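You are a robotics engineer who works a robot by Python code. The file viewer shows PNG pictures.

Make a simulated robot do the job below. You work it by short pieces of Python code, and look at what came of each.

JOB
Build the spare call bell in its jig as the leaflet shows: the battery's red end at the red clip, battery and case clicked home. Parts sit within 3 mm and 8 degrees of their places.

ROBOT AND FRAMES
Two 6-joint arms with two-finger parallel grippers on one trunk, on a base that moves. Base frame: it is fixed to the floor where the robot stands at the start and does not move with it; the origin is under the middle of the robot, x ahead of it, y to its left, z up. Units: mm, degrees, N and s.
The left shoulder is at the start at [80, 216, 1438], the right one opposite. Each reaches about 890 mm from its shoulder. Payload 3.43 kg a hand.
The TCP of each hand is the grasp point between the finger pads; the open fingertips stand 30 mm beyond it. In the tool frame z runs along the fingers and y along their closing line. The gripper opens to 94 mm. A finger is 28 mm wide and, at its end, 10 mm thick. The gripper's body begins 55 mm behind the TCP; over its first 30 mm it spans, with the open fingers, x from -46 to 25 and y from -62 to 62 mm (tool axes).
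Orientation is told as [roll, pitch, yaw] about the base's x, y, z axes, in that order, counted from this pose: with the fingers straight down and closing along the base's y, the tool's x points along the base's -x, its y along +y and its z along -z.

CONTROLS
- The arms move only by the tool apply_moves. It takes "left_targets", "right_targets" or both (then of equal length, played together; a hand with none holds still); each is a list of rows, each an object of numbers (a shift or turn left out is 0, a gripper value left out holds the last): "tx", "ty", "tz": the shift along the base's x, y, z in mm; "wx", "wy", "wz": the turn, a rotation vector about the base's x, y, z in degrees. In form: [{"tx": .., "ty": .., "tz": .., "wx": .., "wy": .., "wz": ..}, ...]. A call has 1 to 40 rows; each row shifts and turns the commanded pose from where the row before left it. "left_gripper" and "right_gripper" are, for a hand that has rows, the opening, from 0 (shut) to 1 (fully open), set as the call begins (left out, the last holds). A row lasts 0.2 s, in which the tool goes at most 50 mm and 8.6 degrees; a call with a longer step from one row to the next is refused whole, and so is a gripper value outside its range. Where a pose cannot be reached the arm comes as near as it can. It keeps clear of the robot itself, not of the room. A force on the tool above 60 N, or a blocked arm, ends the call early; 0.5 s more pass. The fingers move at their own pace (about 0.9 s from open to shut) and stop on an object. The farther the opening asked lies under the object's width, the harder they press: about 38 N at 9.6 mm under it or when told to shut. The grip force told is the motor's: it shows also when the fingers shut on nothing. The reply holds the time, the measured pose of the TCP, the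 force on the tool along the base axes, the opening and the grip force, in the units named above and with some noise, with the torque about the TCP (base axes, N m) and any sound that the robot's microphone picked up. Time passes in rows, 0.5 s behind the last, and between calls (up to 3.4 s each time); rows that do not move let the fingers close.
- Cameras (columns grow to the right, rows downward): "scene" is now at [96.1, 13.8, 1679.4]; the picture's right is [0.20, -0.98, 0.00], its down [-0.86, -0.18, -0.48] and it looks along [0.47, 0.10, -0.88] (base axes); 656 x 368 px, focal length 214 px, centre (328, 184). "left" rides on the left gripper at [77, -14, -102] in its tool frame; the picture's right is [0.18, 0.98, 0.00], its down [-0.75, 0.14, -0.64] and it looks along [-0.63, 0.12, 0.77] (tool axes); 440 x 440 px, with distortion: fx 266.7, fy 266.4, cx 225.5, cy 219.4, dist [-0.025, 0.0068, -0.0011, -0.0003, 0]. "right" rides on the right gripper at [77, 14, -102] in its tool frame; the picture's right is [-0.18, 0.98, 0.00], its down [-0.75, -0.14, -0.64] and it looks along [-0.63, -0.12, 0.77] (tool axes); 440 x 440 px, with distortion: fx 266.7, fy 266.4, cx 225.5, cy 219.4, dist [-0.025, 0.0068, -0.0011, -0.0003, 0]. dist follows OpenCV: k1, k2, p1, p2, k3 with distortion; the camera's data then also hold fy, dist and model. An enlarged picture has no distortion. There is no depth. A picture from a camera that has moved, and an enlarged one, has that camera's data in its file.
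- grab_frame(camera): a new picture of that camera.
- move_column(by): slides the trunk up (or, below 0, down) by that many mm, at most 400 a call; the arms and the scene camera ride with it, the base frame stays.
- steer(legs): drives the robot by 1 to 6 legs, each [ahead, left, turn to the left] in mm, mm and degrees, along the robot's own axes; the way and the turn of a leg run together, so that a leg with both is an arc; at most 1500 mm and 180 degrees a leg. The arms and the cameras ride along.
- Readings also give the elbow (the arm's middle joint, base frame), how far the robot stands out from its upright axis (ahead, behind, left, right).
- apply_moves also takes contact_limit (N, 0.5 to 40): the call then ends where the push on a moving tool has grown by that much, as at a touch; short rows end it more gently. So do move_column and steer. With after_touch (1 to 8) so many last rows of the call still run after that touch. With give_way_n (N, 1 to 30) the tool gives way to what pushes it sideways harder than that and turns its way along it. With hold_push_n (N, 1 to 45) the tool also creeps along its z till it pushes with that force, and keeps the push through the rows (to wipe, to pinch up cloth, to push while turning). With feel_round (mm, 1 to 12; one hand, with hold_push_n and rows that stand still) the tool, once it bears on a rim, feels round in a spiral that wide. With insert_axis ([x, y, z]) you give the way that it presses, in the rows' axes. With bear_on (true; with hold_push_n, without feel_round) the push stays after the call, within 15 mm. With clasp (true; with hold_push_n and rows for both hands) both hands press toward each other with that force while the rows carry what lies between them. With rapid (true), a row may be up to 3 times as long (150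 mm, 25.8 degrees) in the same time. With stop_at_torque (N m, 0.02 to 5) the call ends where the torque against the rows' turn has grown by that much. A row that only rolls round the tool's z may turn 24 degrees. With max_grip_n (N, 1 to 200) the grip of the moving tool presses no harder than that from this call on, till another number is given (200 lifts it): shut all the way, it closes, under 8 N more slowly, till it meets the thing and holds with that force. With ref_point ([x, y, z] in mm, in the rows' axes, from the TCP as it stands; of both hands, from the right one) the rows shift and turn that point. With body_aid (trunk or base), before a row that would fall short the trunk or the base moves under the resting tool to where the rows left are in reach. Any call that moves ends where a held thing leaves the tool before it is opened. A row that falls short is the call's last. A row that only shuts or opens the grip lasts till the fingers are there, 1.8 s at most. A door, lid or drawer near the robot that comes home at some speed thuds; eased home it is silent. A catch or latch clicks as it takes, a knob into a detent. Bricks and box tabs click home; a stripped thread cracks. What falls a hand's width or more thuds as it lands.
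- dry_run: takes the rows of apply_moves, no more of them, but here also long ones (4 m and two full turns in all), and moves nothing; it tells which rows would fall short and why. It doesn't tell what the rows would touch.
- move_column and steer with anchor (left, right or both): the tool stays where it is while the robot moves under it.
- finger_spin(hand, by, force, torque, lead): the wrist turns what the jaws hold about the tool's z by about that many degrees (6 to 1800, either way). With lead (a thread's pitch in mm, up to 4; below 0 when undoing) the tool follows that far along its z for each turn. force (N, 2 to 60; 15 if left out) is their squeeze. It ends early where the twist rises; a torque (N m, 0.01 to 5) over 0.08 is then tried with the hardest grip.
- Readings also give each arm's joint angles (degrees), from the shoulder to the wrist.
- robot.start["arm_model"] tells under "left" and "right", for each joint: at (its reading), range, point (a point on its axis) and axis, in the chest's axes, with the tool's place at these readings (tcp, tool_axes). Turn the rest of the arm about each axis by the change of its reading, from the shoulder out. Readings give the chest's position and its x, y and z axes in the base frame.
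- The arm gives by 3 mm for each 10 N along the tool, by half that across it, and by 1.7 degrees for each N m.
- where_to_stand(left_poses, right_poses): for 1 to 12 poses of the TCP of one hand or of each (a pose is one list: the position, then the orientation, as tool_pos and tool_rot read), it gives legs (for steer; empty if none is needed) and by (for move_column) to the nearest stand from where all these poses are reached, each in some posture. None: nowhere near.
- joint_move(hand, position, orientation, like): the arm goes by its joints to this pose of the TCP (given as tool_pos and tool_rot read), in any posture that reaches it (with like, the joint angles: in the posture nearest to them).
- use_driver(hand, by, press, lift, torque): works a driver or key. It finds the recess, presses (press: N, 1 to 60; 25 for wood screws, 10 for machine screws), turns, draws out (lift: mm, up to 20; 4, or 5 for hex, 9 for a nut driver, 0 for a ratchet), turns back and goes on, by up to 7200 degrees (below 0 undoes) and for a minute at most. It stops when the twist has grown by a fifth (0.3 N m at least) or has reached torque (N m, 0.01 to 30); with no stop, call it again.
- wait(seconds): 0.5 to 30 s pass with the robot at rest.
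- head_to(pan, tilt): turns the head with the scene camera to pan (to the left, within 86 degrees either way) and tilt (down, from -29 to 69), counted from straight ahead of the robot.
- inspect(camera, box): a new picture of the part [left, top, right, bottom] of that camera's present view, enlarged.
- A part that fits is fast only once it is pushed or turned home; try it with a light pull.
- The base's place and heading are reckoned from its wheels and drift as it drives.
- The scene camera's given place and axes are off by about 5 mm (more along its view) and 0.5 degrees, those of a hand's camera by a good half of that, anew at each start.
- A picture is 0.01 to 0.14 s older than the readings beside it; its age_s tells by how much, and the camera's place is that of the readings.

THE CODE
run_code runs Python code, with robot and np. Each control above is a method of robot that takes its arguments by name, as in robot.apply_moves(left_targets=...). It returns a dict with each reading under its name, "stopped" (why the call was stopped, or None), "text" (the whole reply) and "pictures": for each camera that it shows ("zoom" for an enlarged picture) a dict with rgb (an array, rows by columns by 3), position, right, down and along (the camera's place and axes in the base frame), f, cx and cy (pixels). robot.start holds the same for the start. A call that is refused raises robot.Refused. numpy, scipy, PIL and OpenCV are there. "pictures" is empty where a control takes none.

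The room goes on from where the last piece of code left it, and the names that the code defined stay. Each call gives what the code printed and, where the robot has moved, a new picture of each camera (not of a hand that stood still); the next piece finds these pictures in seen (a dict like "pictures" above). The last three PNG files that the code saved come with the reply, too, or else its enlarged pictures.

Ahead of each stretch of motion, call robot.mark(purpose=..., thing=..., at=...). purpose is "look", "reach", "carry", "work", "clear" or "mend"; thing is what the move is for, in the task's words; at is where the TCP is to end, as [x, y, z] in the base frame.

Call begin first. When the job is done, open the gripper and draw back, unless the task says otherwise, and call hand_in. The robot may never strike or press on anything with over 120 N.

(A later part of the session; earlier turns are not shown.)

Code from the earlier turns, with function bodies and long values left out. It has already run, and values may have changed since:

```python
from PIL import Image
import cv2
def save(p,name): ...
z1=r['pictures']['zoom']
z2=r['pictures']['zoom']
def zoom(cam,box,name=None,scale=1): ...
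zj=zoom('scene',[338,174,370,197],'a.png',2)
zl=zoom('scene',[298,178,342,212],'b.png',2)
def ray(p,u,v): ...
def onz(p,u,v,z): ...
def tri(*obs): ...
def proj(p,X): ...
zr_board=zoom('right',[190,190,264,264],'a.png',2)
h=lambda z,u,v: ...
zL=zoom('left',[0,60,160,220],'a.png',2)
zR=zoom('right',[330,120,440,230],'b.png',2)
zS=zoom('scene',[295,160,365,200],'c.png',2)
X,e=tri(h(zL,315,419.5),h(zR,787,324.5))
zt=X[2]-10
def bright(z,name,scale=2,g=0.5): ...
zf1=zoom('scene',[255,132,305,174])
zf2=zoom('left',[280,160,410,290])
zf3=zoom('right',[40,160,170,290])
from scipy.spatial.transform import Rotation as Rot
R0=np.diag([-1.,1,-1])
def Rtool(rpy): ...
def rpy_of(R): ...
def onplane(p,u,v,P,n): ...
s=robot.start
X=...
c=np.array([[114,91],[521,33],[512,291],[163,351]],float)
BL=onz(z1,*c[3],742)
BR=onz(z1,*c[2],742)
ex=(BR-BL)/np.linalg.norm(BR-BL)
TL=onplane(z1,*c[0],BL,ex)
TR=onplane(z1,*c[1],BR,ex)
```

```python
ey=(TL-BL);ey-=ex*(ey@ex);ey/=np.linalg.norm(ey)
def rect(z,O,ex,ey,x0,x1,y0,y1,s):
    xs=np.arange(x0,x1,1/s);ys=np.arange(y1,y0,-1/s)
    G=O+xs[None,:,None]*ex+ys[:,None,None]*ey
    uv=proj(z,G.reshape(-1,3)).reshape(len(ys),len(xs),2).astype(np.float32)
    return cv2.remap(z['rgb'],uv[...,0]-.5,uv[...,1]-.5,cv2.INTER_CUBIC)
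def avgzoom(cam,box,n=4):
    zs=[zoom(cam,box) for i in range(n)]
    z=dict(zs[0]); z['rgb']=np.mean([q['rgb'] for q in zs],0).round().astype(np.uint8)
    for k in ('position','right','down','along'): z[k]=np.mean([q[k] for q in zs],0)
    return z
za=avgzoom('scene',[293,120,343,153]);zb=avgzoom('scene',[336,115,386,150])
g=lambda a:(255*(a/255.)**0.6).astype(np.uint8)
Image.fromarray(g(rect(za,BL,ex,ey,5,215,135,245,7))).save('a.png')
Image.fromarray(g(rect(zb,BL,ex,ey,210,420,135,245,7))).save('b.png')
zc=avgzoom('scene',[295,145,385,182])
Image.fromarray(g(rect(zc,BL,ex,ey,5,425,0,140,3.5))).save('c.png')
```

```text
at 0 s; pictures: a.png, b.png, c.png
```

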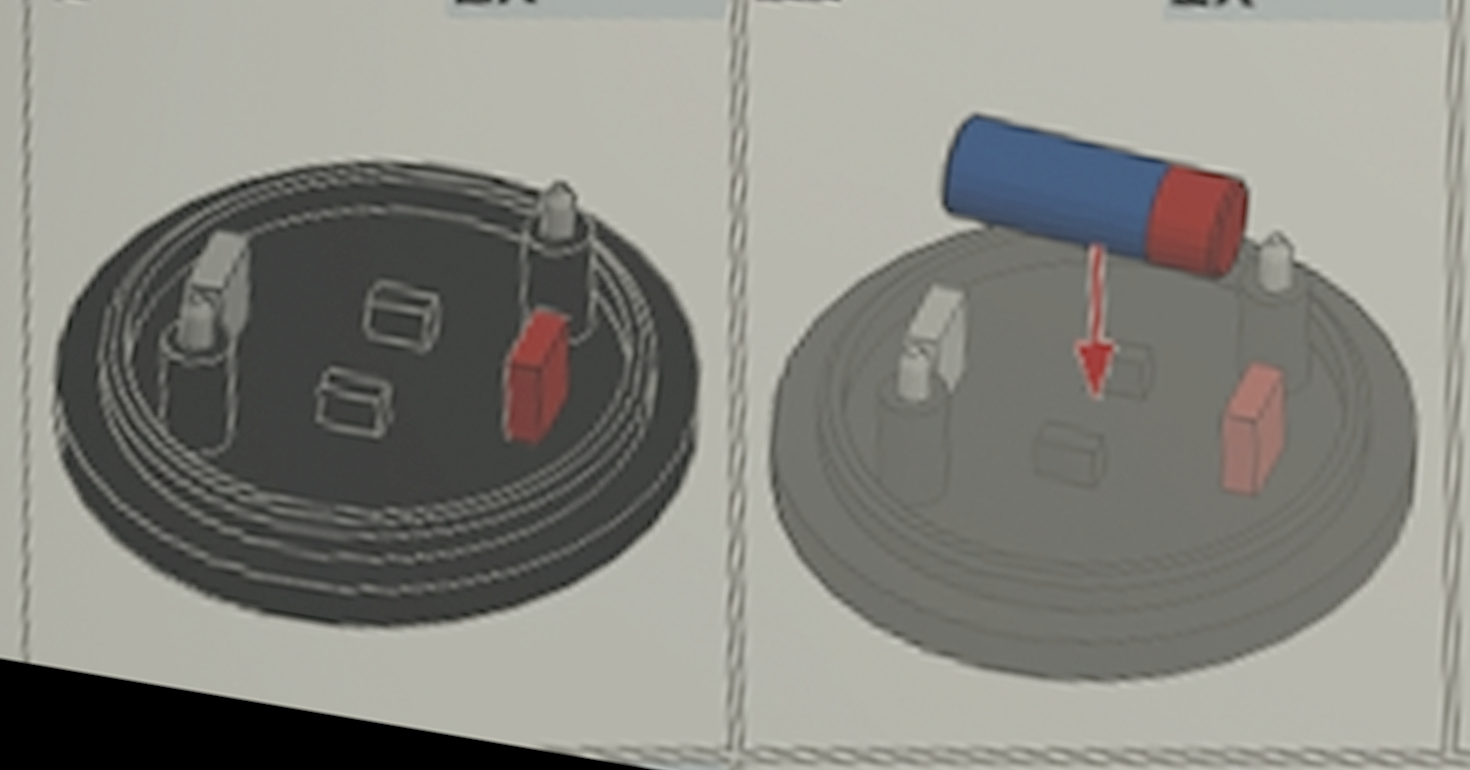

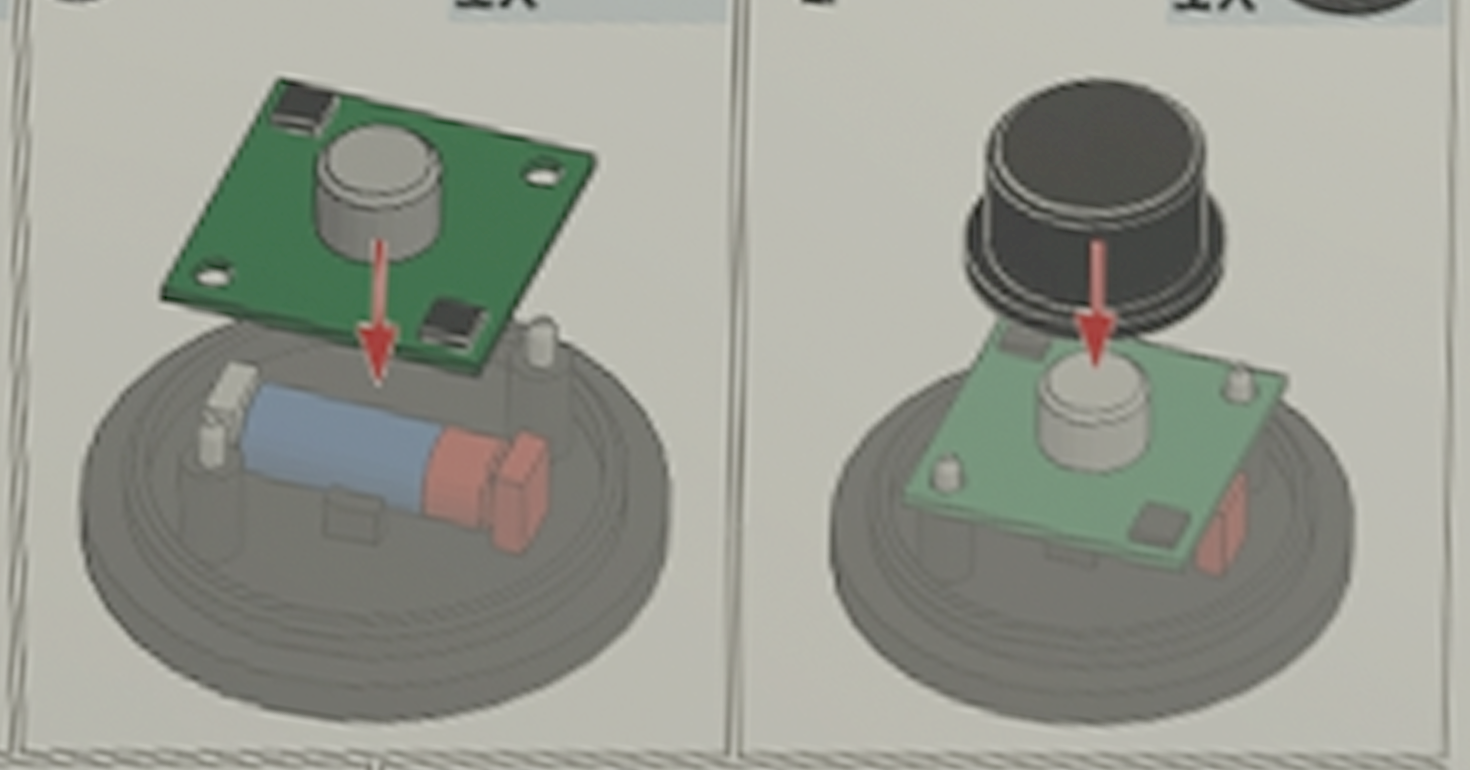

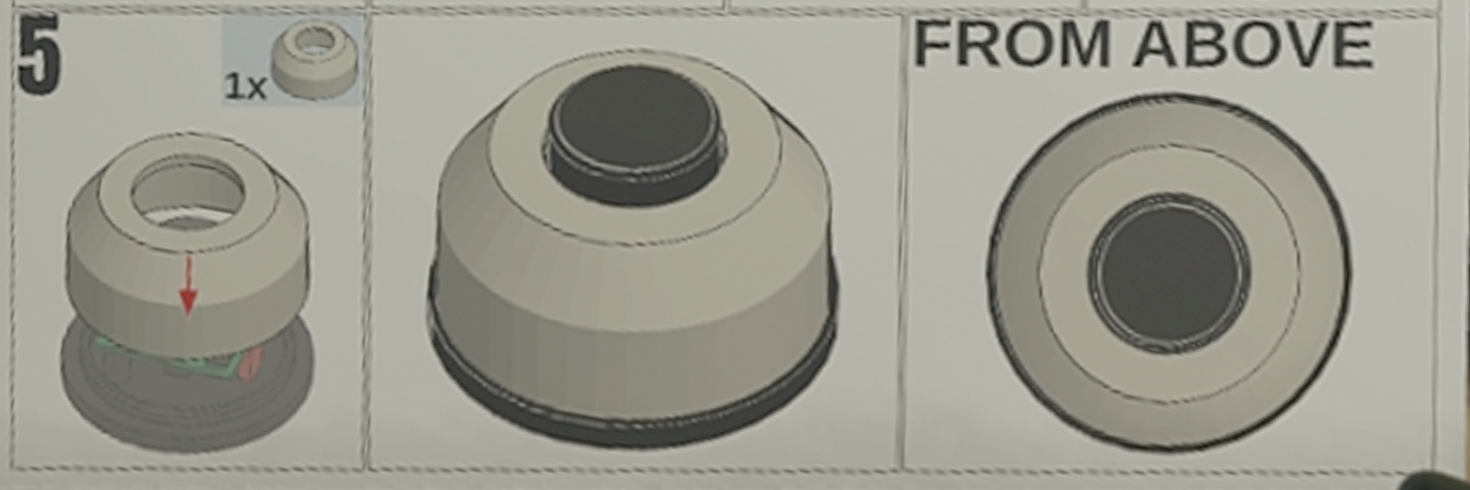

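```python
from scipy.optimize import least_squares
AM=robot.start['arm_model']
def fk(hand,q):
    m=AM[hand];R=np.eye(3);t=np.zeros(3);pts=[]
    for i in range(7):
        a=np.array(m['axis'][i]);p=np.array(m['point'][i]);pts.append(R@p+t)
        if np.linalg.norm(a)<.5: continue
        Ri=Rot.from_rotvec(a/np.linalg.norm(a)*np.radians(q[i]-m['at'][i])).as_matrix()
        t=t+R@(p-Ri@p);R=R@Ri
    return R@np.array(m['tcp'])+t,R@np.array(m['tool_axes']).T,pts
idx=[0,1,3,4,5,6]
def ik(hand,P,R,stand,q0=None):
    x,y,hd,z=stand;Rz=Rot.from_euler('z',hd,degrees=True).as_matrix()
    Pc=Rz.T@(np.array(P)-[x,y,z]);Rc=Rz.T@R
    q=np.array(AM[hand]['at'] if q0 is None else q0,float)
    def f(v):
        q[idx]=v;p,r,_=fk(hand,q)
        return np.r_[p-Pc,200*Rot.from_matrix(r@Rc.T).as_rotvec()]
    s=least_squares(f,q[idx].copy(),max_nfev=40);q[idx]=s.x
    return q.copy(),np.linalg.norm(s.fun)
def tcp_for(pt,R,loc): return np.array(pt)-R@np.array(loc)
Rb=Rtool([0,-45,26]);Rj=Rtool([0,-45,112.5]);print(Rb,Rj)
CORN=[14,0,30]
posesR=dict(bat=(tcp_for([482,185,741],Rb,CORN),Rb),bath=(tcp_for([470,180,810],Rb,CORN),Rb),jigt=(tcp_for([620,-20,763],Rj,CORN),Rj),jigth=(tcp_for([620,-20,820],Rj,CORN),Rj),
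 brd=([722,-165,774],Rtool([0,0,68.6])),brdh=([722,-165,840],Rtool([0,0,68.6])),jig=([620,-20,805],Rtool([0,0,-22])),jigh=([620,-20,860],Rtool([0,0,-22])))
posesL=dict(btn=([601,78,776],Rtool([0,0,0])),btnh=([601,78,860],Rtool([0,0,0])),case=([535,132,776],Rtool([0,0,0])),caseh=([535,132,870],Rtool([0,0,0])),jig=([620,-20,795],Rtool([0,0,0])),jigh=([620,-20,870],Rtool([0,0,0])))
for st in [(0,0,0,1200),(60,-100,0,1290),(60,-120,10,1310),(80,-220,22.5,1320)]:
    print(st)
    for hand,ps in (('right',posesR),('left',posesL)):
        for k,(P,R) in ps.items():
            q,e=ik(hand,P,R,st);print('  ',hand,k,q.round(0),round(e,1))
w=robot.where_to_stand(right_poses=[list(map(float,P))+list(map(float,rpy_of(R))) for P,R in posesR.values()],left_poses=[list(map(float,P))+list(map(float,rpy_of(R))) for P,R in posesL.values()]);print(w['text'])
S0=robot.start['pictures']['scene']
print('leg foot',onz(S0,315,243,0),'leg top',onz(z2,100,320,700))
print('tea leaflet corner',onz(*h(zr_board,270,548),742),'bell leaflet',onz(*h(zr_board,607,612),742),onz(*h(zr_board,0,678),742))
```

```text
[[-0.64 -0.44  0.64]
 [-0.31  0.9   0.31]
 [-0.71  0.   -0.71]] [[ 0.27 -0.92 -0.27]
 [-0.65 -0.38  0.65]
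 [-0.71 -0.   -0.71]]
(0, 0, 0, 1200)
   right bat [-52.  12.   0.  97. -19. -67.  27.] 0.0
   right bath [-53.  13.   0. 107. -19. -79.  23.] 0.0
   right jigt [  -5.   45.    0.   45.   44. -103. -102.] 0.0
   right jigth [  -5.   45.    0.   56.   46. -110.  -95.] 0.0
   right brd [ -5.  60.   0.  23.   0. -83. -64.] 0.0
   right brdh [ -5.  57.   0.  41.   0. -98. -64.] 0.0
   right jig [ -20.   40.    0.   68.    0. -108.   42.] 0.0
   right jigh [ -20.   43.    0.   73.    0. -116.   42.] 0.0
   left btn [ -15.   33.    0.   76.    0. -109.   15.] 0.0
   left btnh [ -15.   37.    0.   84.    0. -121.   15.] 0.0
   left case [ -10.   21.    0.   96.    0. -116.   10.] 0.0
   left caseh [ -10.   27.    0.  104.    0. -131.   10.] 0.0
   left jig [ -24.   43.    0.   62.    0. -104.   24.] 0.0
   left jigh [ -24.   46.    0.   69.    0. -115.   24.] 0.0
(60, -100, 0, 1290)
   right bat [-65.  20.   0.  68. -33. -55.  50.] 0.0
   right bath [-66.  18.   0.  83. -30. -67.  43.] 0.0
   right jigt [ -16.   38.    0.   42.   45.  -88. -102.] 0.0
   right jigth [-16.  36.   0.  57.  45. -97. -93.] 0.0
   right brd [-15.  49.   0.  29.   0. -78. -54.] 0.0
   right brdh [-15.  45.   0.  49.   0. -94. -54.] 0.0
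   right jig [-32.  36.   0.  59.   0. -95.  54.] 0.0
   right jigh [ -32.   37.    0.   67.    0. -104.   54.] 0.0
   left btn [  -5.   17.    0.   84.    0. -101.    5.] 0.0
   left btnh [  -5.   20.    0.   95.    0. -115.    5.] 0.0
   left case [   2.    7.    0.   98.   -0. -105.   -2.] 0.0
   left caseh [   2.   11.    0.  110.    0. -121.   -2.] 0.0
   left jig [ -16.   24.    0.   77.    0. -101.   16.] 0.0
   left jigh [ -16.   26.    0.   87.    0. -114.   16.] 0.0
(60, -120, 10, 1310)
   right bat [-59.  19.   0.  67. -36. -55.  56.] 0.0
   right bath [-60.  16.   0.  83. -32. -67.  49.] 0.0
   right jigt [ -7.  31.   0.  52.  45. -88. -99.] 0.0
   right jigth [ -7.  29.   0.  65.  45. -97. -91.] 0.0
   right brd [ -6.  39.   0.  45.   0. -84. -53.] 0.0
   right brdh [ -6.  37.   0.  60.   0. -97. -53.] 0.0
   right jig [-24.  30.   0.  65.   0. -96.  56.] 0.0
   right jigh [ -24.   31.    0.   74.    0. -105.   56.] 0.0
   left btn [-13.  24.   0.  70.   0. -94.   3.] 0.0
   left btnh [ -13.   25.    0.   83.    0. -109.    3.] 0.0
   left case [  -7.   13.    0.   87.    0. -100.   -3.] 0.0
   left caseh [  -7.   15.    0.  100.    0. -116.   -3.] 0.0
   left jig [-24.  30.   0.  63.   0. -94.  14.] 0.0
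   left jigh [ -24.   31.    0.   76.    0. -107.   14.] 0.0
(80, -220, 22.5, 1320)
   right bat [-56.  30.   0.  46. -44. -54.  71.] 0.0
   right bath [-57.  26.   0.  67. -38. -67.  61.] 0.0
   right jigt [ -4.  25.   0.  60.  45. -83. -91.] 0.0
   right jigth [ -4.  23.   0.  72.  45. -91. -83.] 0.0
   right brd [ -2.  31.   0.  56.   0. -88. -44.] 0.0
   right brdh [  -2.   30.    0.   69.    0. -100.  -44.] 0.0
   right jig [-21.  30.   0.  64.   0. -94.  66.] 0.0
   right jigh [ -21.   30.    0.   73.    0. -104.   66.] 0.0
   left btn [-15.  31.   0.  57.   0. -88.  -7.] 0.0
   left btnh [ -15.   31.    0.   73.    0. -103.   -7.] 0.0
   left case [ -8.  20.   0.  74.   0. -94. -15.] 0.0
   left caseh [  -8.   22.    0.   89.    0. -111.  -15.] 0.0
   left jig [-26.  34.   0.  56.   0. -90.   3.] 0.0
   left jigh [ -26.   34.    0.   69.    0. -103.    3.] 0.0
legs: None
by: None
leg foot [470.06 195.48   0.  ] leg top [432.37 174.23 700.  ]
tea leaflet corner [ 738.55 -194.82  742.  ] bell leaflet [ 761.57 -146.42  742.  ] [ 758.39 -242.94  742.  ]
at 0 s; pictures: scene
```

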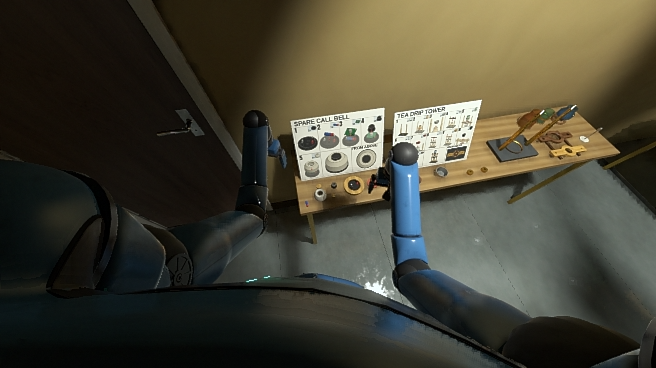

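```python
pl=lambda P,R:[float(x) for x in P]+[float(x) for x in rpy_of(R)]
print(robot.where_to_stand(right_poses=[pl(*v) for v in posesR.values()])['text'])
print(robot.where_to_stand(left_poses=[pl(*v) for v in posesL.values()])['text'])
for k,v in posesR.items(): print(k,robot.where_to_stand(right_poses=[pl(*v)])['text'].replace('\n',' '))
s=robot.start
for hand,pts in (('left',[(46,242),(418,285),(436,352),(5,318)]),('right',[(33,297),(404,249),(15,360)])):
    P=np.array(s[hand+'_tool_pos']);R=Rtool(s[hand+'_tool_rot'])
    for u,v in pts:
        X=onplane(s['pictures'][hand],u,v,P+R[:,0]*25,R[:,0]); print(hand,R.T@(X-P))
zt_=zoom('scene',[375,95,495,190],'a.png',2)
zq=zoom('right',[100,170,260,330],'b.png',2)
```

```text
legs: [[150.0, 0.0, 0.0], [0.0, 0.0, 30.0]]
by: -100.0
legs: [[150.0, -75.0, 0.0]]
by: -100.0
bat legs: [] by: -200.0
bath legs: [] by: -100.0
jigt legs: [[150.0, 0.0, 0.0]] by: -200.0
jigth legs: [[150.0, -75.0, 0.0]] by: -200.0
brd legs: [[225.0, -75.0, 0.0]] by: -200.0
brdh legs: [[225.0, -75.0, 0.0]] by: -100.0
jig legs: [[150.0, 0.0, 0.0]] by: -100.0
jigh legs: [[150.0, 0.0, 0.0]] by: -100.0
left [ 25.   -49.9  -57.15]
left [ 25.    49.89 -56.37]
left [ 25.    42.49 -75.83]
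left [ 25.   -47.74 -76.58]
right [ 25.   -50.74 -57.72]
right [ 25.    46.69 -56.56]
right [ 25.  -44.7 -75. ]
at 0 s; pictures: scene, a.png, b.png
```

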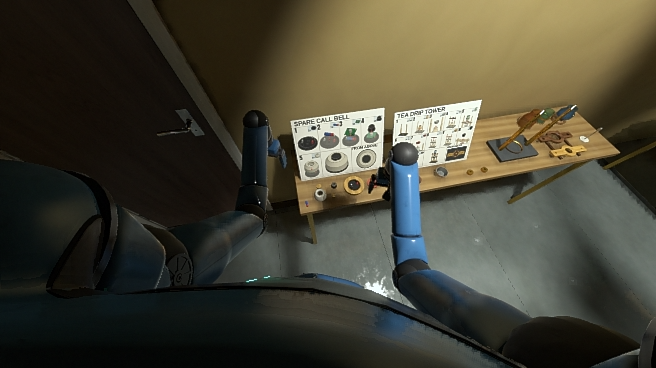

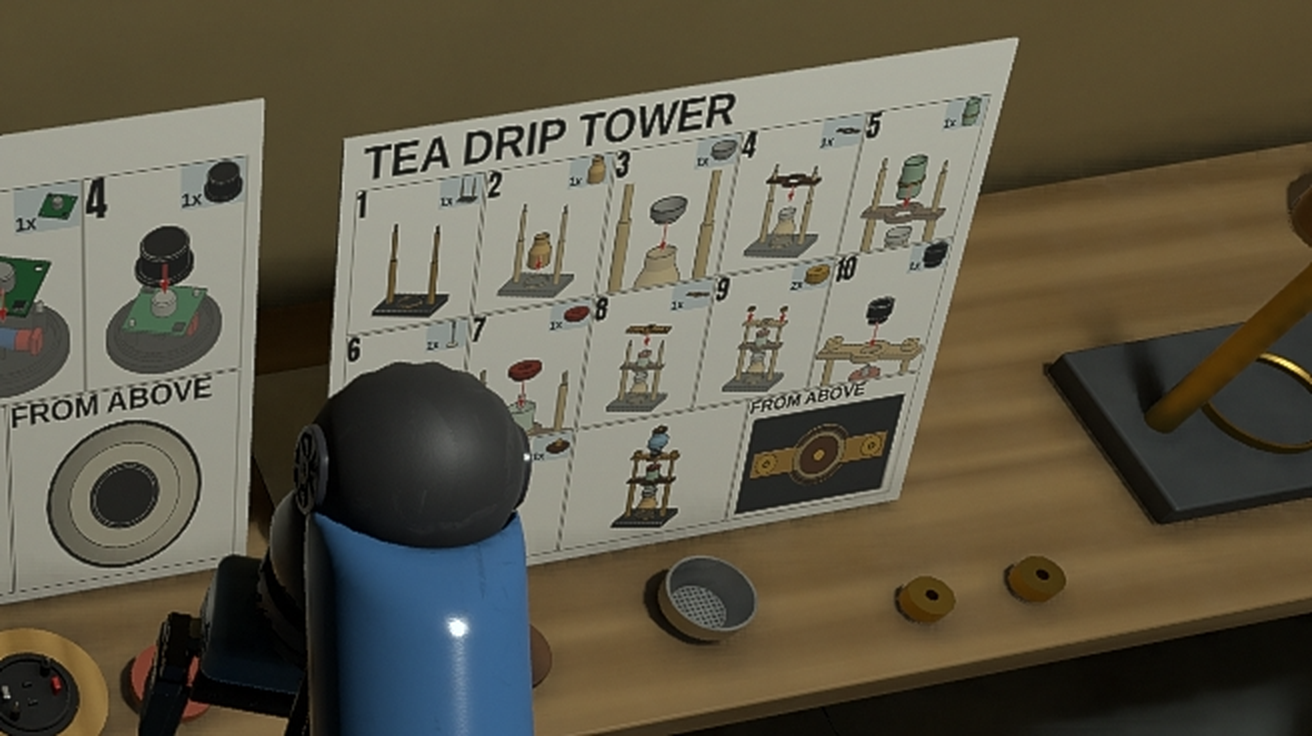

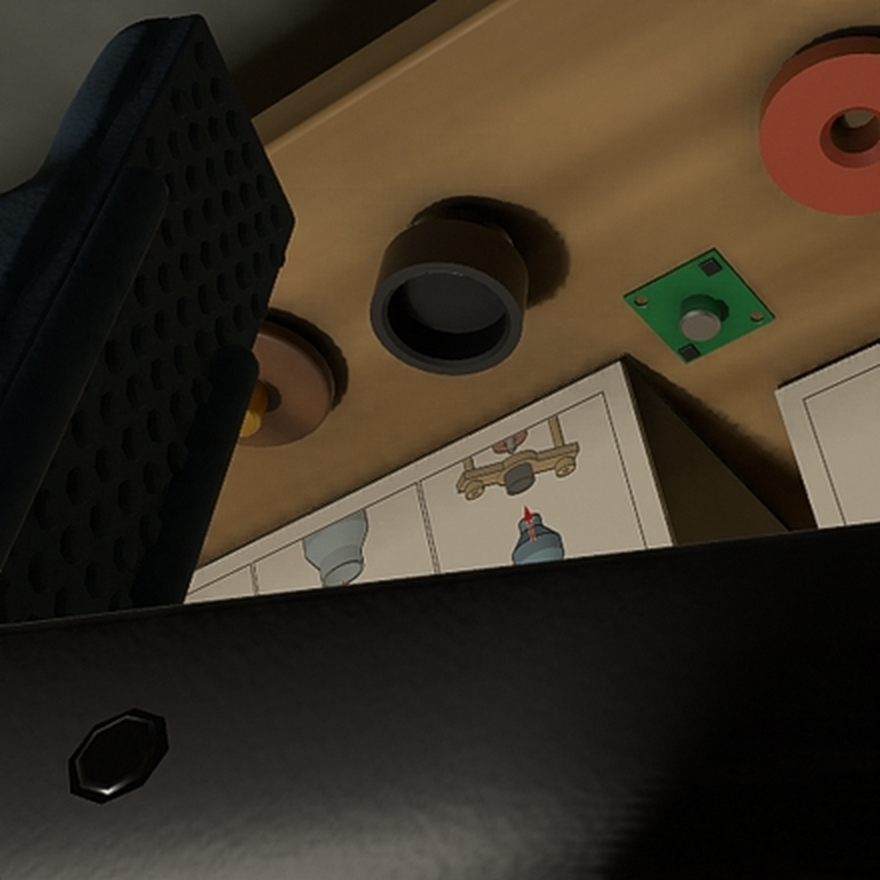

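```python
for st in [(120,-110,12,1340),(130,-120,15,1345),(110,-100,10,1330)]:
    print(st)
    for hand,ps in (('right',posesR),('left',posesL)):
        for k,(P,R) in ps.items():
            q,e=ik(hand,P,R,st);print('  ',hand,k,q.round(0),round(e,1),fk(hand,q)[2][3].round(0))
```

```text
(120, -110, 12, 1340)
   right bat [-65.  14.   0.  68. -41. -57.  66.] 0.0 [ 132. -105. -343.]
   right bath [-66.  11.   0.  85. -37. -69.  57.] 0.0 [ 122. -119. -349.]
   right jigt [ -6.  18.   0.  67.  45. -89. -97.] 0.0 [ 225. -201. -333.]
   right jigth [ -6.  17.   0.  79.  45. -97. -90.] 0.0 [ 218. -202. -336.]
   right brd [ -4.  24.   0.  64.   0. -88. -52.] 0.0 [ 262. -202. -315.]
   right brdh [  -4.   24.    0.   77.    0. -101.  -52.] 0.0 [ 259. -202. -316.]
   right jig [-25.  19.   0.  78.   0. -97.  59.] 0.0 [ 218. -151. -331.]
   right jigh [ -25.   20.    0.   87.    0. -106.   59.] 0.0 [ 222. -149. -328.]
   left btn [-17.  15.   0.  78.   0. -93.   5.] 0.0 [ 204.  177. -340.]
   left btnh [ -17.   16.    0.   92.    0. -108.    5.] 0.0 [ 210.  176. -338.]
   left case [-10.   4.   0.  93.   0. -97.  -2.] 0.0 [ 141.  205. -359.]
   left caseh [ -10.    6.    0.  107.    0. -113.   -2.] 0.0 [ 154.  203. -356.]
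   left jig [-28.  22.   0.  72.   0. -94.  16.] 0.0 [ 227.  136. -323.]
   left jigh [ -28.   22.    0.   84.    0. -107.   16.] 0.0 [ 231.  134. -321.]
(130, -120, 15, 1345)
   right bat [-64.  14.   0.  67. -42. -58.  69.] 0.0 [ 133. -104. -343.]
   right bath [-66.  11.   0.  84. -38. -70.  60.] 0.0 [ 122. -120. -349.]
   right jigt [ -4.  15.   0.  70.  45. -89. -96.] 0.0 [ 207. -207. -341.]
   right jigth [ -4.  14.   0.  82.  45. -96. -89.] 0.0 [ 201. -207. -343.]
   right brd [ -2.  21.   0.  68.   0. -89. -51.] 0.0 [ 243. -209. -325.]
   right brdh [  -2.   21.    0.   81.    0. -101.  -51.] 0.0 [ 242. -209. -326.]
   right jig [-24.  17.   0.  80.   0. -97.  61.] 0.0 [ 207. -160. -337.]
   right jigh [ -24.   17.    0.   89.    0. -106.   61.] 0.0 [ 211. -158. -335.]
   left btn [-19.  15.   0.  77.   0. -92.   4.] 0.0 [ 205.  173. -339.]
   left btnh [ -19.   16.    0.   91.    0. -107.    4.] 0.0 [ 209.  171. -338.]
   left case [-12.   4.   0.  91.   0. -96.  -3.] 0.0 [ 143.  203. -358.]
   left caseh [ -12.    6.    0.  106.    0. -112.   -3.] 0.0 [ 155.  200. -356.]
   left jig [-30.  21.   0.  71.   0. -93.  15.] 0.0 [ 224.  131. -323.]
   left jigh [ -30.   22.    0.   84.    0. -106.   15.] 0.0 [ 227.  129. -322.]
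(110, -100, 10, 1330)
   right bat [-64.  13.   0.  71. -39. -57.  62.] 0.0 [ 131. -109. -344.]
   right bath [-66.  11.   0.  87. -35. -69.  54.] 0.0 [ 122. -121. -349.]
   right jigt [ -6.  20.   0.  65.  45. -91. -98.] 0.0 [ 239. -198. -327.]
   right jigth [ -6.  19.   0.  77.  45. -98. -90.] 0.0 [ 232. -198. -330.]
   right brd [ -5.  27.   0.  62.   0. -89. -54.] 0.0 [ 276. -198. -306.]
   right brdh [  -5.   26.    0.   74.    0. -101.  -54.] 0.0 [ 274. -198. -308.]
   right jig [-25.  21.   0.  77.   0. -98.  57.] 0.0 [ 227. -146. -326.]
   right jigh [ -25.   22.    0.   85.    0. -107.   57.] 0.0 [ 232. -144. -323.]
   left btn [-16.  16.   0.  79.   0. -95.   6.] 0.0 [ 207.  179. -339.]
   left btnh [ -16.   17.    0.   93.    0. -109.    6.] 0.0 [ 215.  177. -336.]
   left case [ -9.   4.   0.  94.   0. -98.  -1.] 0.0 [ 143.  205. -358.]
   left caseh [  -9.    7.    0.  108.    0. -115.   -1.] 0.0 [ 159.  203. -355.]
   left jig [-27.  22.   0.  73.   0. -95.  17.] 0.0 [ 232.  137. -321.]
   left jigh [ -27.   23.    0.   85.    0. -108.   17.] 0.0 [ 238.  134. -318.]
at 0 s; pictures: none, as the robot has not moved
```

```python
def row(dp=(0,0,0),w=(0,0,0)):
    return dict(tx=float(dp[0]),ty=float(dp[1]),tz=float(dp[2]),wx=float(w[0]),wy=float(w[1]),wz=float(w[2]))
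def rowto(P0,Ra,P1,Rb_): return row(np.array(P1)-P0,Rot.from_matrix(Rb_@Ra.T).as_rotvec(degrees=True))
for st in [(120,-110,12,1340),(130,-70,15,1340),(130,-40,15,1340)]:
    Rz=Rot.from_euler('z',st[2],degrees=True).as_matrix()
    P0=np.array(s['right_tool_pos']);Ra=Rtool(s['right_tool_rot']);rows=[]
    for k in ['bath','bat','bath','jigth','jigt','jigth','brdh','brd','brdh','jigh','jig']:
        P,R=posesR[k];P=Rz.T@(np.array(P)-[st[0],st[1],st[3]])+[0,0,1438];R=Rz.T@R
        rows.append(rowto(P0,Ra,P,R));P0,Ra=P,R
    print(st,robot.dry_run(right_targets=rows)['text'])
    q,e=ik('right',*posesR['bat'],st);print(q.round(),fk('right',q)[2][3].round(), ik('left',*posesL['jig'],st)[0].round())
```

```text
(120, -110, 12, 1340) right hand would fall short: row 1, 2, 3, 4 (row 1: the arm would meet the robot's body; short by 70.0 mm and 10.0 degrees; another posture of the arm reaches the last pose; with body_aid the robot looks for a place from which the rows are in reach)
[-65.  14.   0.  68. -41. -57.  66.] [ 132. -105. -343.] [-28.  22.   0.  72.   0. -94.  16.]
(130, -70, 15, 1340) right hand would fall short: row 1, 2, 3 (row 1: the arm would meet the robot's body; short by 42.0 mm and 7.0 degrees; another posture of the arm reaches the last pose; with body_aid the robot looks for a place from which the rows are in reach)
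[-63.   5.   0.  80. -40. -60.  65.] [ 111. -154. -357.] [-36.  24.   0.  68.   0. -92.  21.]
(130, -40, 15, 1340) right hand would fall short: row 1, 2, 3 (row 1: the arm would meet the robot's body; short by 22.0 mm and 4.0 degrees; another posture of the arm reaches the last pose; with body_aid the robot looks for a place from which the rows are in reach)
[-62.   0.   0.  85. -39. -60.  63.] [  98. -181. -362.] [-39.  27.   0.  64.   0. -91.  24.]
at 0 s; pictures: scene
```

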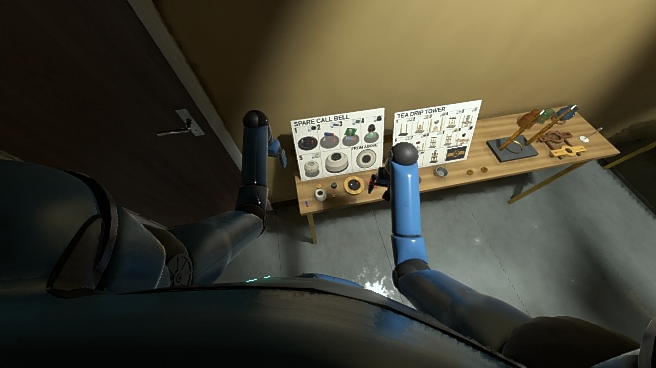

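```python
def test(st,hand,ps,seq):
    Rz=Rot.from_euler('z',st[2],degrees=True).as_matrix()
    P0=np.array(s[hand+'_tool_pos']);Ra=Rtool(s[hand+'_tool_rot']);rows=[];qs=[]
    for k in seq:
        P,R=ps[k];qs.append(ik(hand,P,R,st)[0]);P=Rz.T@(np.array(P)-[st[0],st[1],st[3]])+[0,0,1438];R=Rz.T@R
        rows.append(rowto(P0,Ra,P,R));P0,Ra=P,R
    qs=np.array(qs)
    return robot.dry_run(**{hand+'_targets':rows})['text'][:130],qs[:,3].min().round(),qs[:,5].min().round()
for st in [(100,0,15,1320),(80,0,12,1310),(80,-20,12,1310),(80,-40,12,1310),(100,-20,15,1320),(60,0,10,1290),(60,-30,10,1290)]:
    print(st,test(st,'right',posesR,['bath','bat','bath','jigth','jigt','jigth','brdh','brd','brdh','jigh','jig']))
    print('    ',test(st,'left',posesL,['btnh','btn','btnh','jigh','jig','jigh','caseh','case']))
```

```text
(100, 0, 15, 1320) ('every row is in reach', np.float64(71.0), np.float64(-113.0))
     ('left hand would fall short: row 1, 2, 3, 4, 5, 6, 7 (row 1: the arm would meet the other arm; short by 12.0 mm and 0.0 degrees; an', np.float64(53.0), np.float64(-115.0))
(80, 0, 12, 1310) ('every row is in reach', np.float64(64.0), np.float64(-113.0))
     ('left hand would fall short: row 2, 4, 5, 6, 7 (row 2: the arm would meet the other arm; short by 40.0 mm and 0.0 degrees; another ', np.float64(52.0), np.float64(-116.0))
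(80, -20, 12, 1310) ('every row is in reach', np.float64(63.0), np.float64(-112.0))
     ('left hand would fall short: row 4, 5, 6, 7 (row 4: the arm would meet the other arm; short by 63.0 mm and 0.0 degrees; another pos', np.float64(56.0), np.float64(-116.0))
(80, -40, 12, 1310) ("right hand would fall short: row 1, 3 (row 1: the arm would meet the robot's body; short by 6.0 mm and 1.0 degrees; another postur", np.float64(63.0), np.float64(-112.0))
     ('left hand would fall short: row 4, 5, 6, 7 (row 4: the arm would meet the other arm; short by 42.0 mm and 0.0 degrees; another pos', np.float64(59.0), np.float64(-116.0))
(100, -20, 15, 1320) ('every row is in reach', np.float64(71.0), np.float64(-113.0))
     ('left hand would fall short: row 2, 3, 4, 5, 6, 7 (row 2: the arm would meet the other arm; short by 62.0 mm and 0.0 degrees; anoth', np.float64(56.0), np.float64(-115.0))
(60, 0, 10, 1290) ('every row is in reach', np.float64(59.0), np.float64(-114.0))
     ('left hand would fall short: row 4, 5, 6, 7 (row 4: the arm would meet the other arm; short by 56.0 mm and 0.0 degrees; another pos', np.float64(52.0), np.float64(-118.0))
(60, -30, 10, 1290) ('every row is in reach', np.float64(58.0), np.float64(-113.0))
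     ('left hand would fall short: row 4, 5, 6, 7 (row 4: the arm would meet the other arm; short by 24.0 mm and 0.0 degrees; another pos', np.float64(57.0), np.float64(-119.0))
at 0 s; pictures: scene
```

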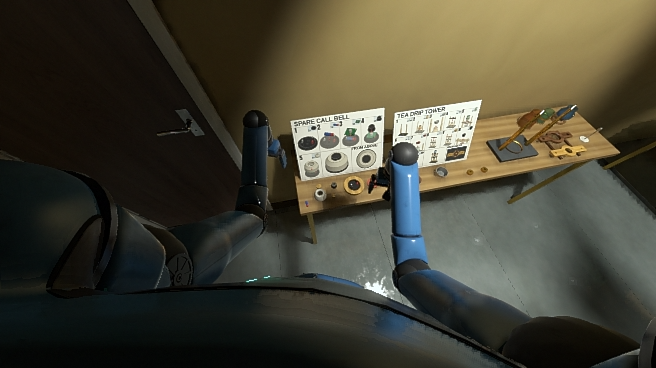

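```python
nv=np.array([np.cos(np.radians(22.5)),np.sin(np.radians(22.5)),0]);uv_=np.array([-nv[1],nv[0],0])
L0=s['pictures']['left']
for u,v in [(290,86),(305,84),(438,47),(200,110)]:
    X=onz(L0,u,v,0);print(X,X@nv,X@uv_)
X=onz(S0,160,133,1020);print('handle',X,X@nv,X@uv_)
X=onz(S0,187,130,1020);print('handle',X,X@nv,X@uv_)
```

```text
[678.01 604.52   0.  ] 857.741514170897 299.0418017946093
[660.98 656.62   0.  ] 861.9435118595261 353.6926837291431
[ 462.05 1063.46    0.  ] 833.8421475155853 805.6881865255829
[826.14 288.68   0.  ] 873.7331351594623 -49.44221253532657
handle [ 545.    804.73 1020.  ] 811.4686557155586 534.9075300405343
handle [ 582.22  705.75 1020.  ] 807.9782919106374 429.2200464057875
at 0 s; pictures: none, as the robot has not moved
```

```python
robot.mark(purpose='reach',thing='call bell parts and jig',at=[598,-19,878])
r=robot.steer(legs=[[91,-15,13]]);print(r['text'])
```

```text
t: 1.7
left_tool_pos: [550.1, 450.8, 966.0]
left_tool_rot: [0.1, -0.1, 13.2]
left_ft_force: [0.4, 0.2, -0.5]
left_moment: [0.01, -0.02, -0.02]
left_gripper_width: 93.6
left_grasp_force: 0.1
left_joint angles: [14.4, 22.3, 0.0, 84.1, 0.0, -106.4, -14.5]
left_elbow: [273.1, 304.5, 1116.3]
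right_tool_pos: [600.6, -11.9, 991.9]
right_tool_rot: [0.0, -0.3, 13.2]
right_ft_force: [0.4, -0.5, 0.1]
right_moment: [-0.03, -0.04, -0.02]
right_gripper_width: 94.1
right_grasp_force: 0.1
right_joint angles: [-12.7, 13.4, 0.0, 101.9, 0.0, -115.2, 12.7]
right_elbow: [327.0, -140.8, 1093.9]
trunk travel left (down, up): [-770.0, 70.0]
robot x, y, heading: [90.6, -5.0, 13.3]
stands out: [597.0, 409.0, 399.0, 332.0]
chest position: [91.3, -4.6, 1438.7]
chest axes: [[0.9733, 0.2297, 0.0013], [-0.2297, 0.9733, 0.0002], [-0.0012, -0.0005, 1.0]]
head pan, tilt: [11.8, 61.0]
at 2 s; pictures: scene, right, left
```

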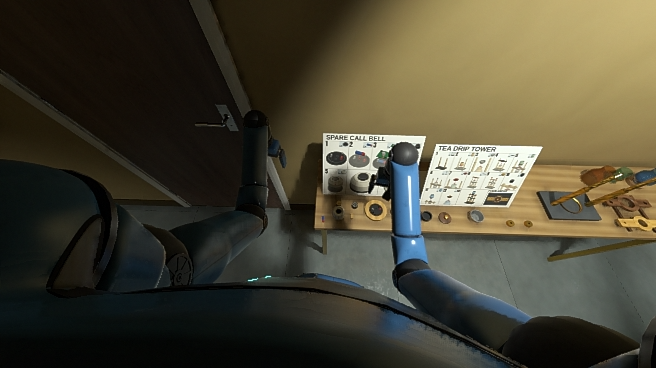

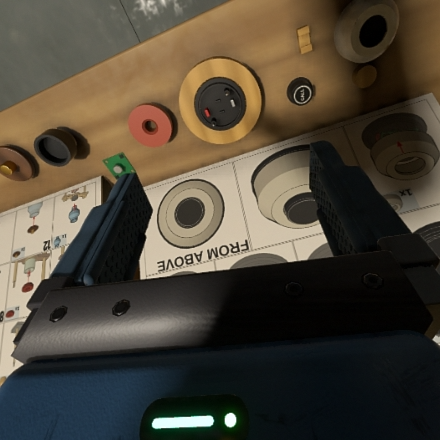

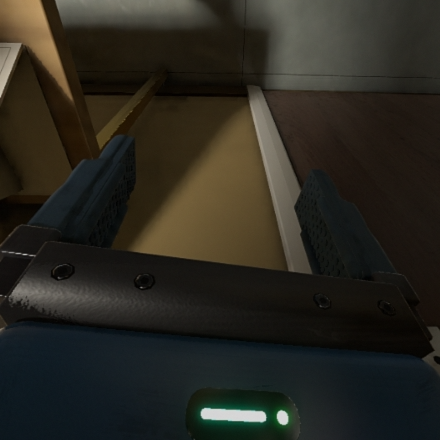

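```python
rA=r
A_jig=avgzoom('right',[183,66,257,140]);bright(A_jig,'a.png')
A_btn=avgzoom('right',[264,55,338,129]);bright(A_btn,'b.png')
A_case=avgzoom('right',[330,0,404,74]);bright(A_case,'c.png')
A_brd=avgzoom('right',[95,105,175,185])
A_leaf=avgzoom('right',[148,170,232,254])
A_full=avgzoom('right',[60,0,440,300])
A_sc=avgzoom('scene',[318,190,398,235])
print({k:v for k,v in A_jig.items() if k!='rgb'})
for i in range(3):
    q=robot.grab_frame(camera='right');print(q['pictures']['right']['position'],q['pictures']['right']['along']*100,list(q.keys()))
```

```text
{'position': array([ 520.4,  -14.9, 1093.7]), 'right': array([-0.05,  1.  ,  0.  ]), 'down': array([0.77, 0.03, 0.64]), 'along': array([ 0.64,  0.03, -0.77]), 'f': 1566.0, 'cx': 252.4, 'cy': 907.0, 'age_s': 0.108}
[ 520.4  -14.9 1093.7] [ 64.22   3.04 -76.59] ['stopped', 'text', 'taken', 'pictures']
[ 520.4  -14.9 1093.7] [ 64.22   3.04 -76.59] ['stopped', 'text', 'taken', 'pictures']
[ 520.4  -14.9 1093.7] [ 64.22   3.04 -76.59] ['stopped', 'text', 'taken', 'pictures']
at 2 s; pictures: a.png, b.png, c.png
```

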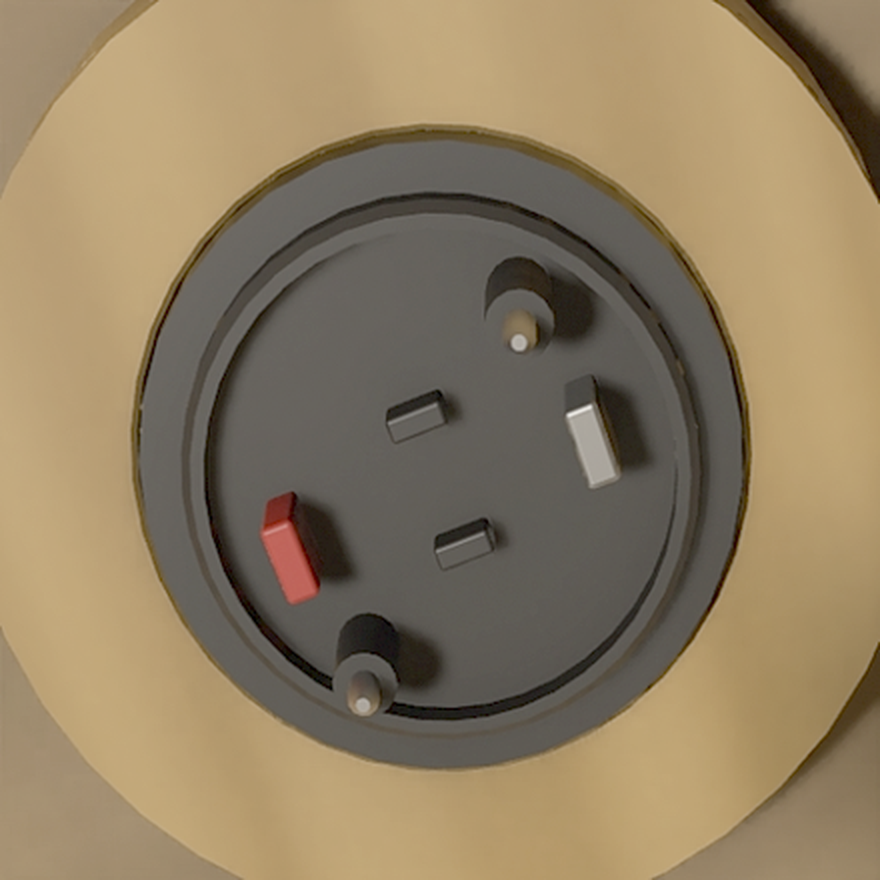

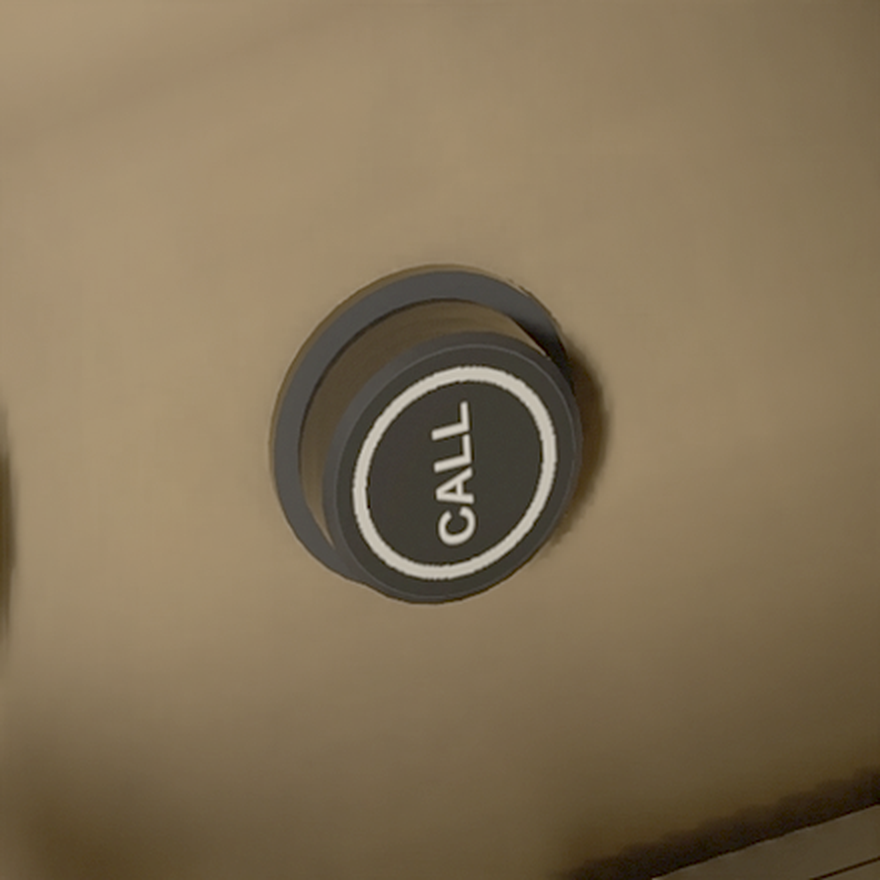

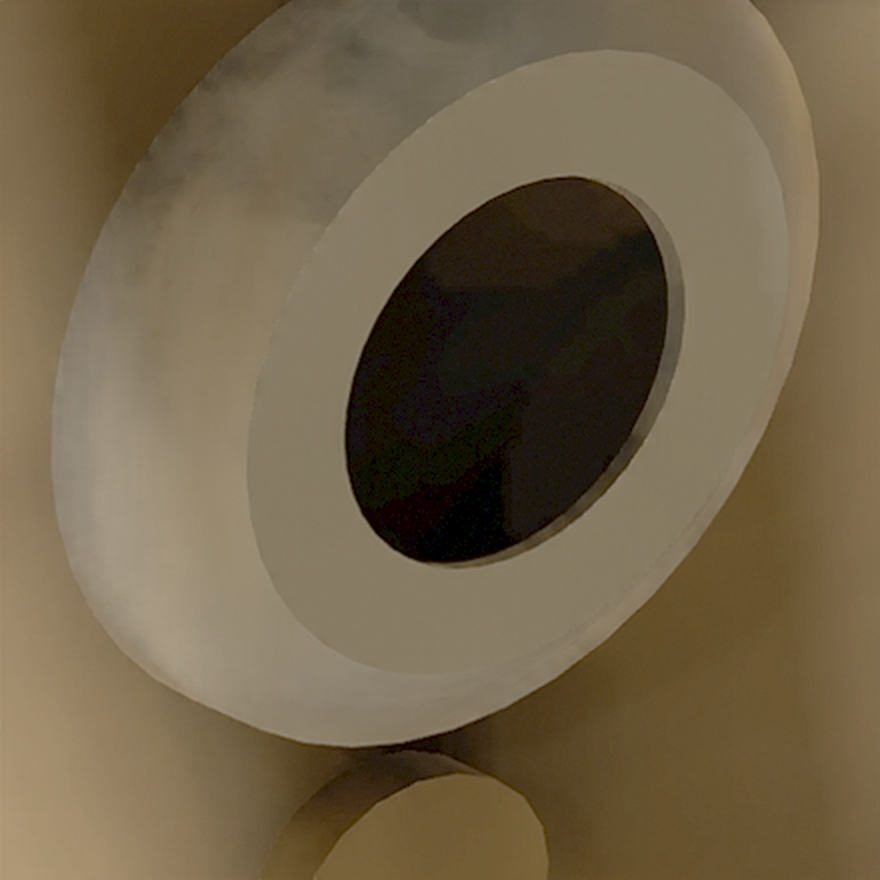

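```python
robot.mark(purpose='reach',thing='call bell parts and jig',at=[600,-12,874])
r=robot.move_column(by=-118);print(r['text']);rB=r
```

```text
t: 3.7
left_tool_pos: [553.1, 450.4, 848.6]
left_tool_rot: [0.1, 0.0, 13.2]
left_ft_force: [-1.1, -0.4, 0.1]
left_moment: [0.03, 0.0, 0.0]
left_gripper_width: 93.6
left_grasp_force: 0.1
left_joint angles: [14.4, 22.4, 0.0, 84.1, 0.0, -106.4, -14.5]
left_elbow: [272.9, 302.8, 1000.4]
right_tool_pos: [602.6, -10.0, 874.7]
right_tool_rot: [0.0, -0.2, 13.2]
right_ft_force: [-0.3, -1.1, 0.2]
right_moment: [-0.03, -0.04, -0.01]
right_gripper_width: 94.1
right_grasp_force: 0.1
right_joint angles: [-12.7, 13.5, 0.0, 101.9, 0.0, -115.3, 12.7]
right_elbow: [330.9, -141.3, 974.5]
trunk travel left (down, up): [-652.0, 188.0]
robot x, y, heading: [90.8, -5.0, 13.3]
stands out: [598.0, 409.0, 399.0, 332.0]
chest position: [93.0, -4.3, 1320.1]
chest axes: [[0.9733, 0.2294, -0.0001], [-0.2294, 0.9733, 0.0], [0.0001, 0.0001, 1.0]]
head pan, tilt: [11.8, 61.1]
at 4 s; pictures: scene, right, left
```

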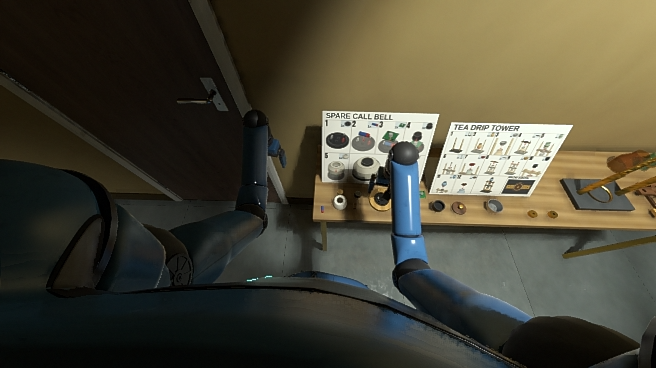

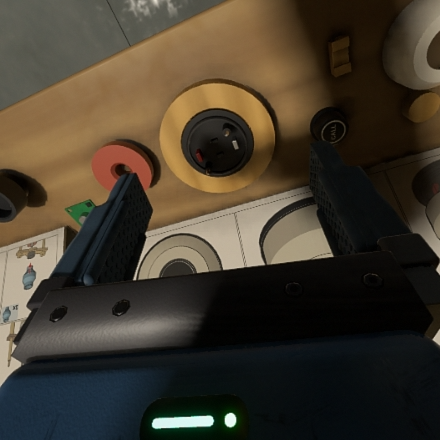

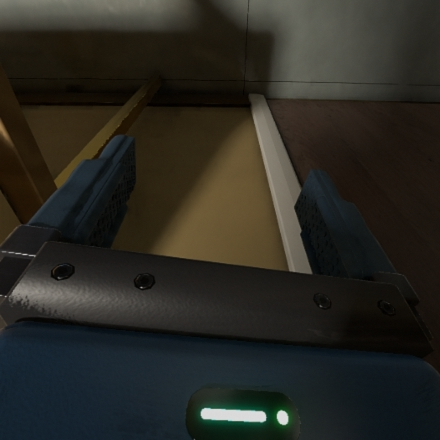

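```python
B_jig=avgzoom('right',[180,106,256,182]);bright(B_jig,'a.png')
B_btn=avgzoom('right',[292,88,366,162]);bright(B_btn,'b.png')
B_full=avgzoom('right',[60,0,440,300])
B_sc=avgzoom('scene',[312,182,392,224]);bright(B_sc,'c.png',2,.7)
B_f1=avgzoom('right',[100,155,174,229]);B_f2=avgzoom('right',[280,130,354,204])
B_lf1=avgzoom('left',[90,125,164,199]);B_lf2=avgzoom('left',[275,155,349,229])
B_brd=avgzoom('right',[44,175,118,249])
B_crad=avgzoom('right',[303,20,377,94])
print({k:v for k,v in B_jig.items() if k!='rgb'})
```

```text
{'position': array([523.5, -13. , 975. ]), 'right': array([-0.05,  1.  ,  0.  ]), 'down': array([0.76, 0.04, 0.64]), 'along': array([ 0.64,  0.03, -0.76]), 'f': 1535.1, 'cx': 263.1, 'cy': 655.3, 'age_s': 0.108}
at 4 s; pictures: a.png, b.png, c.png
```

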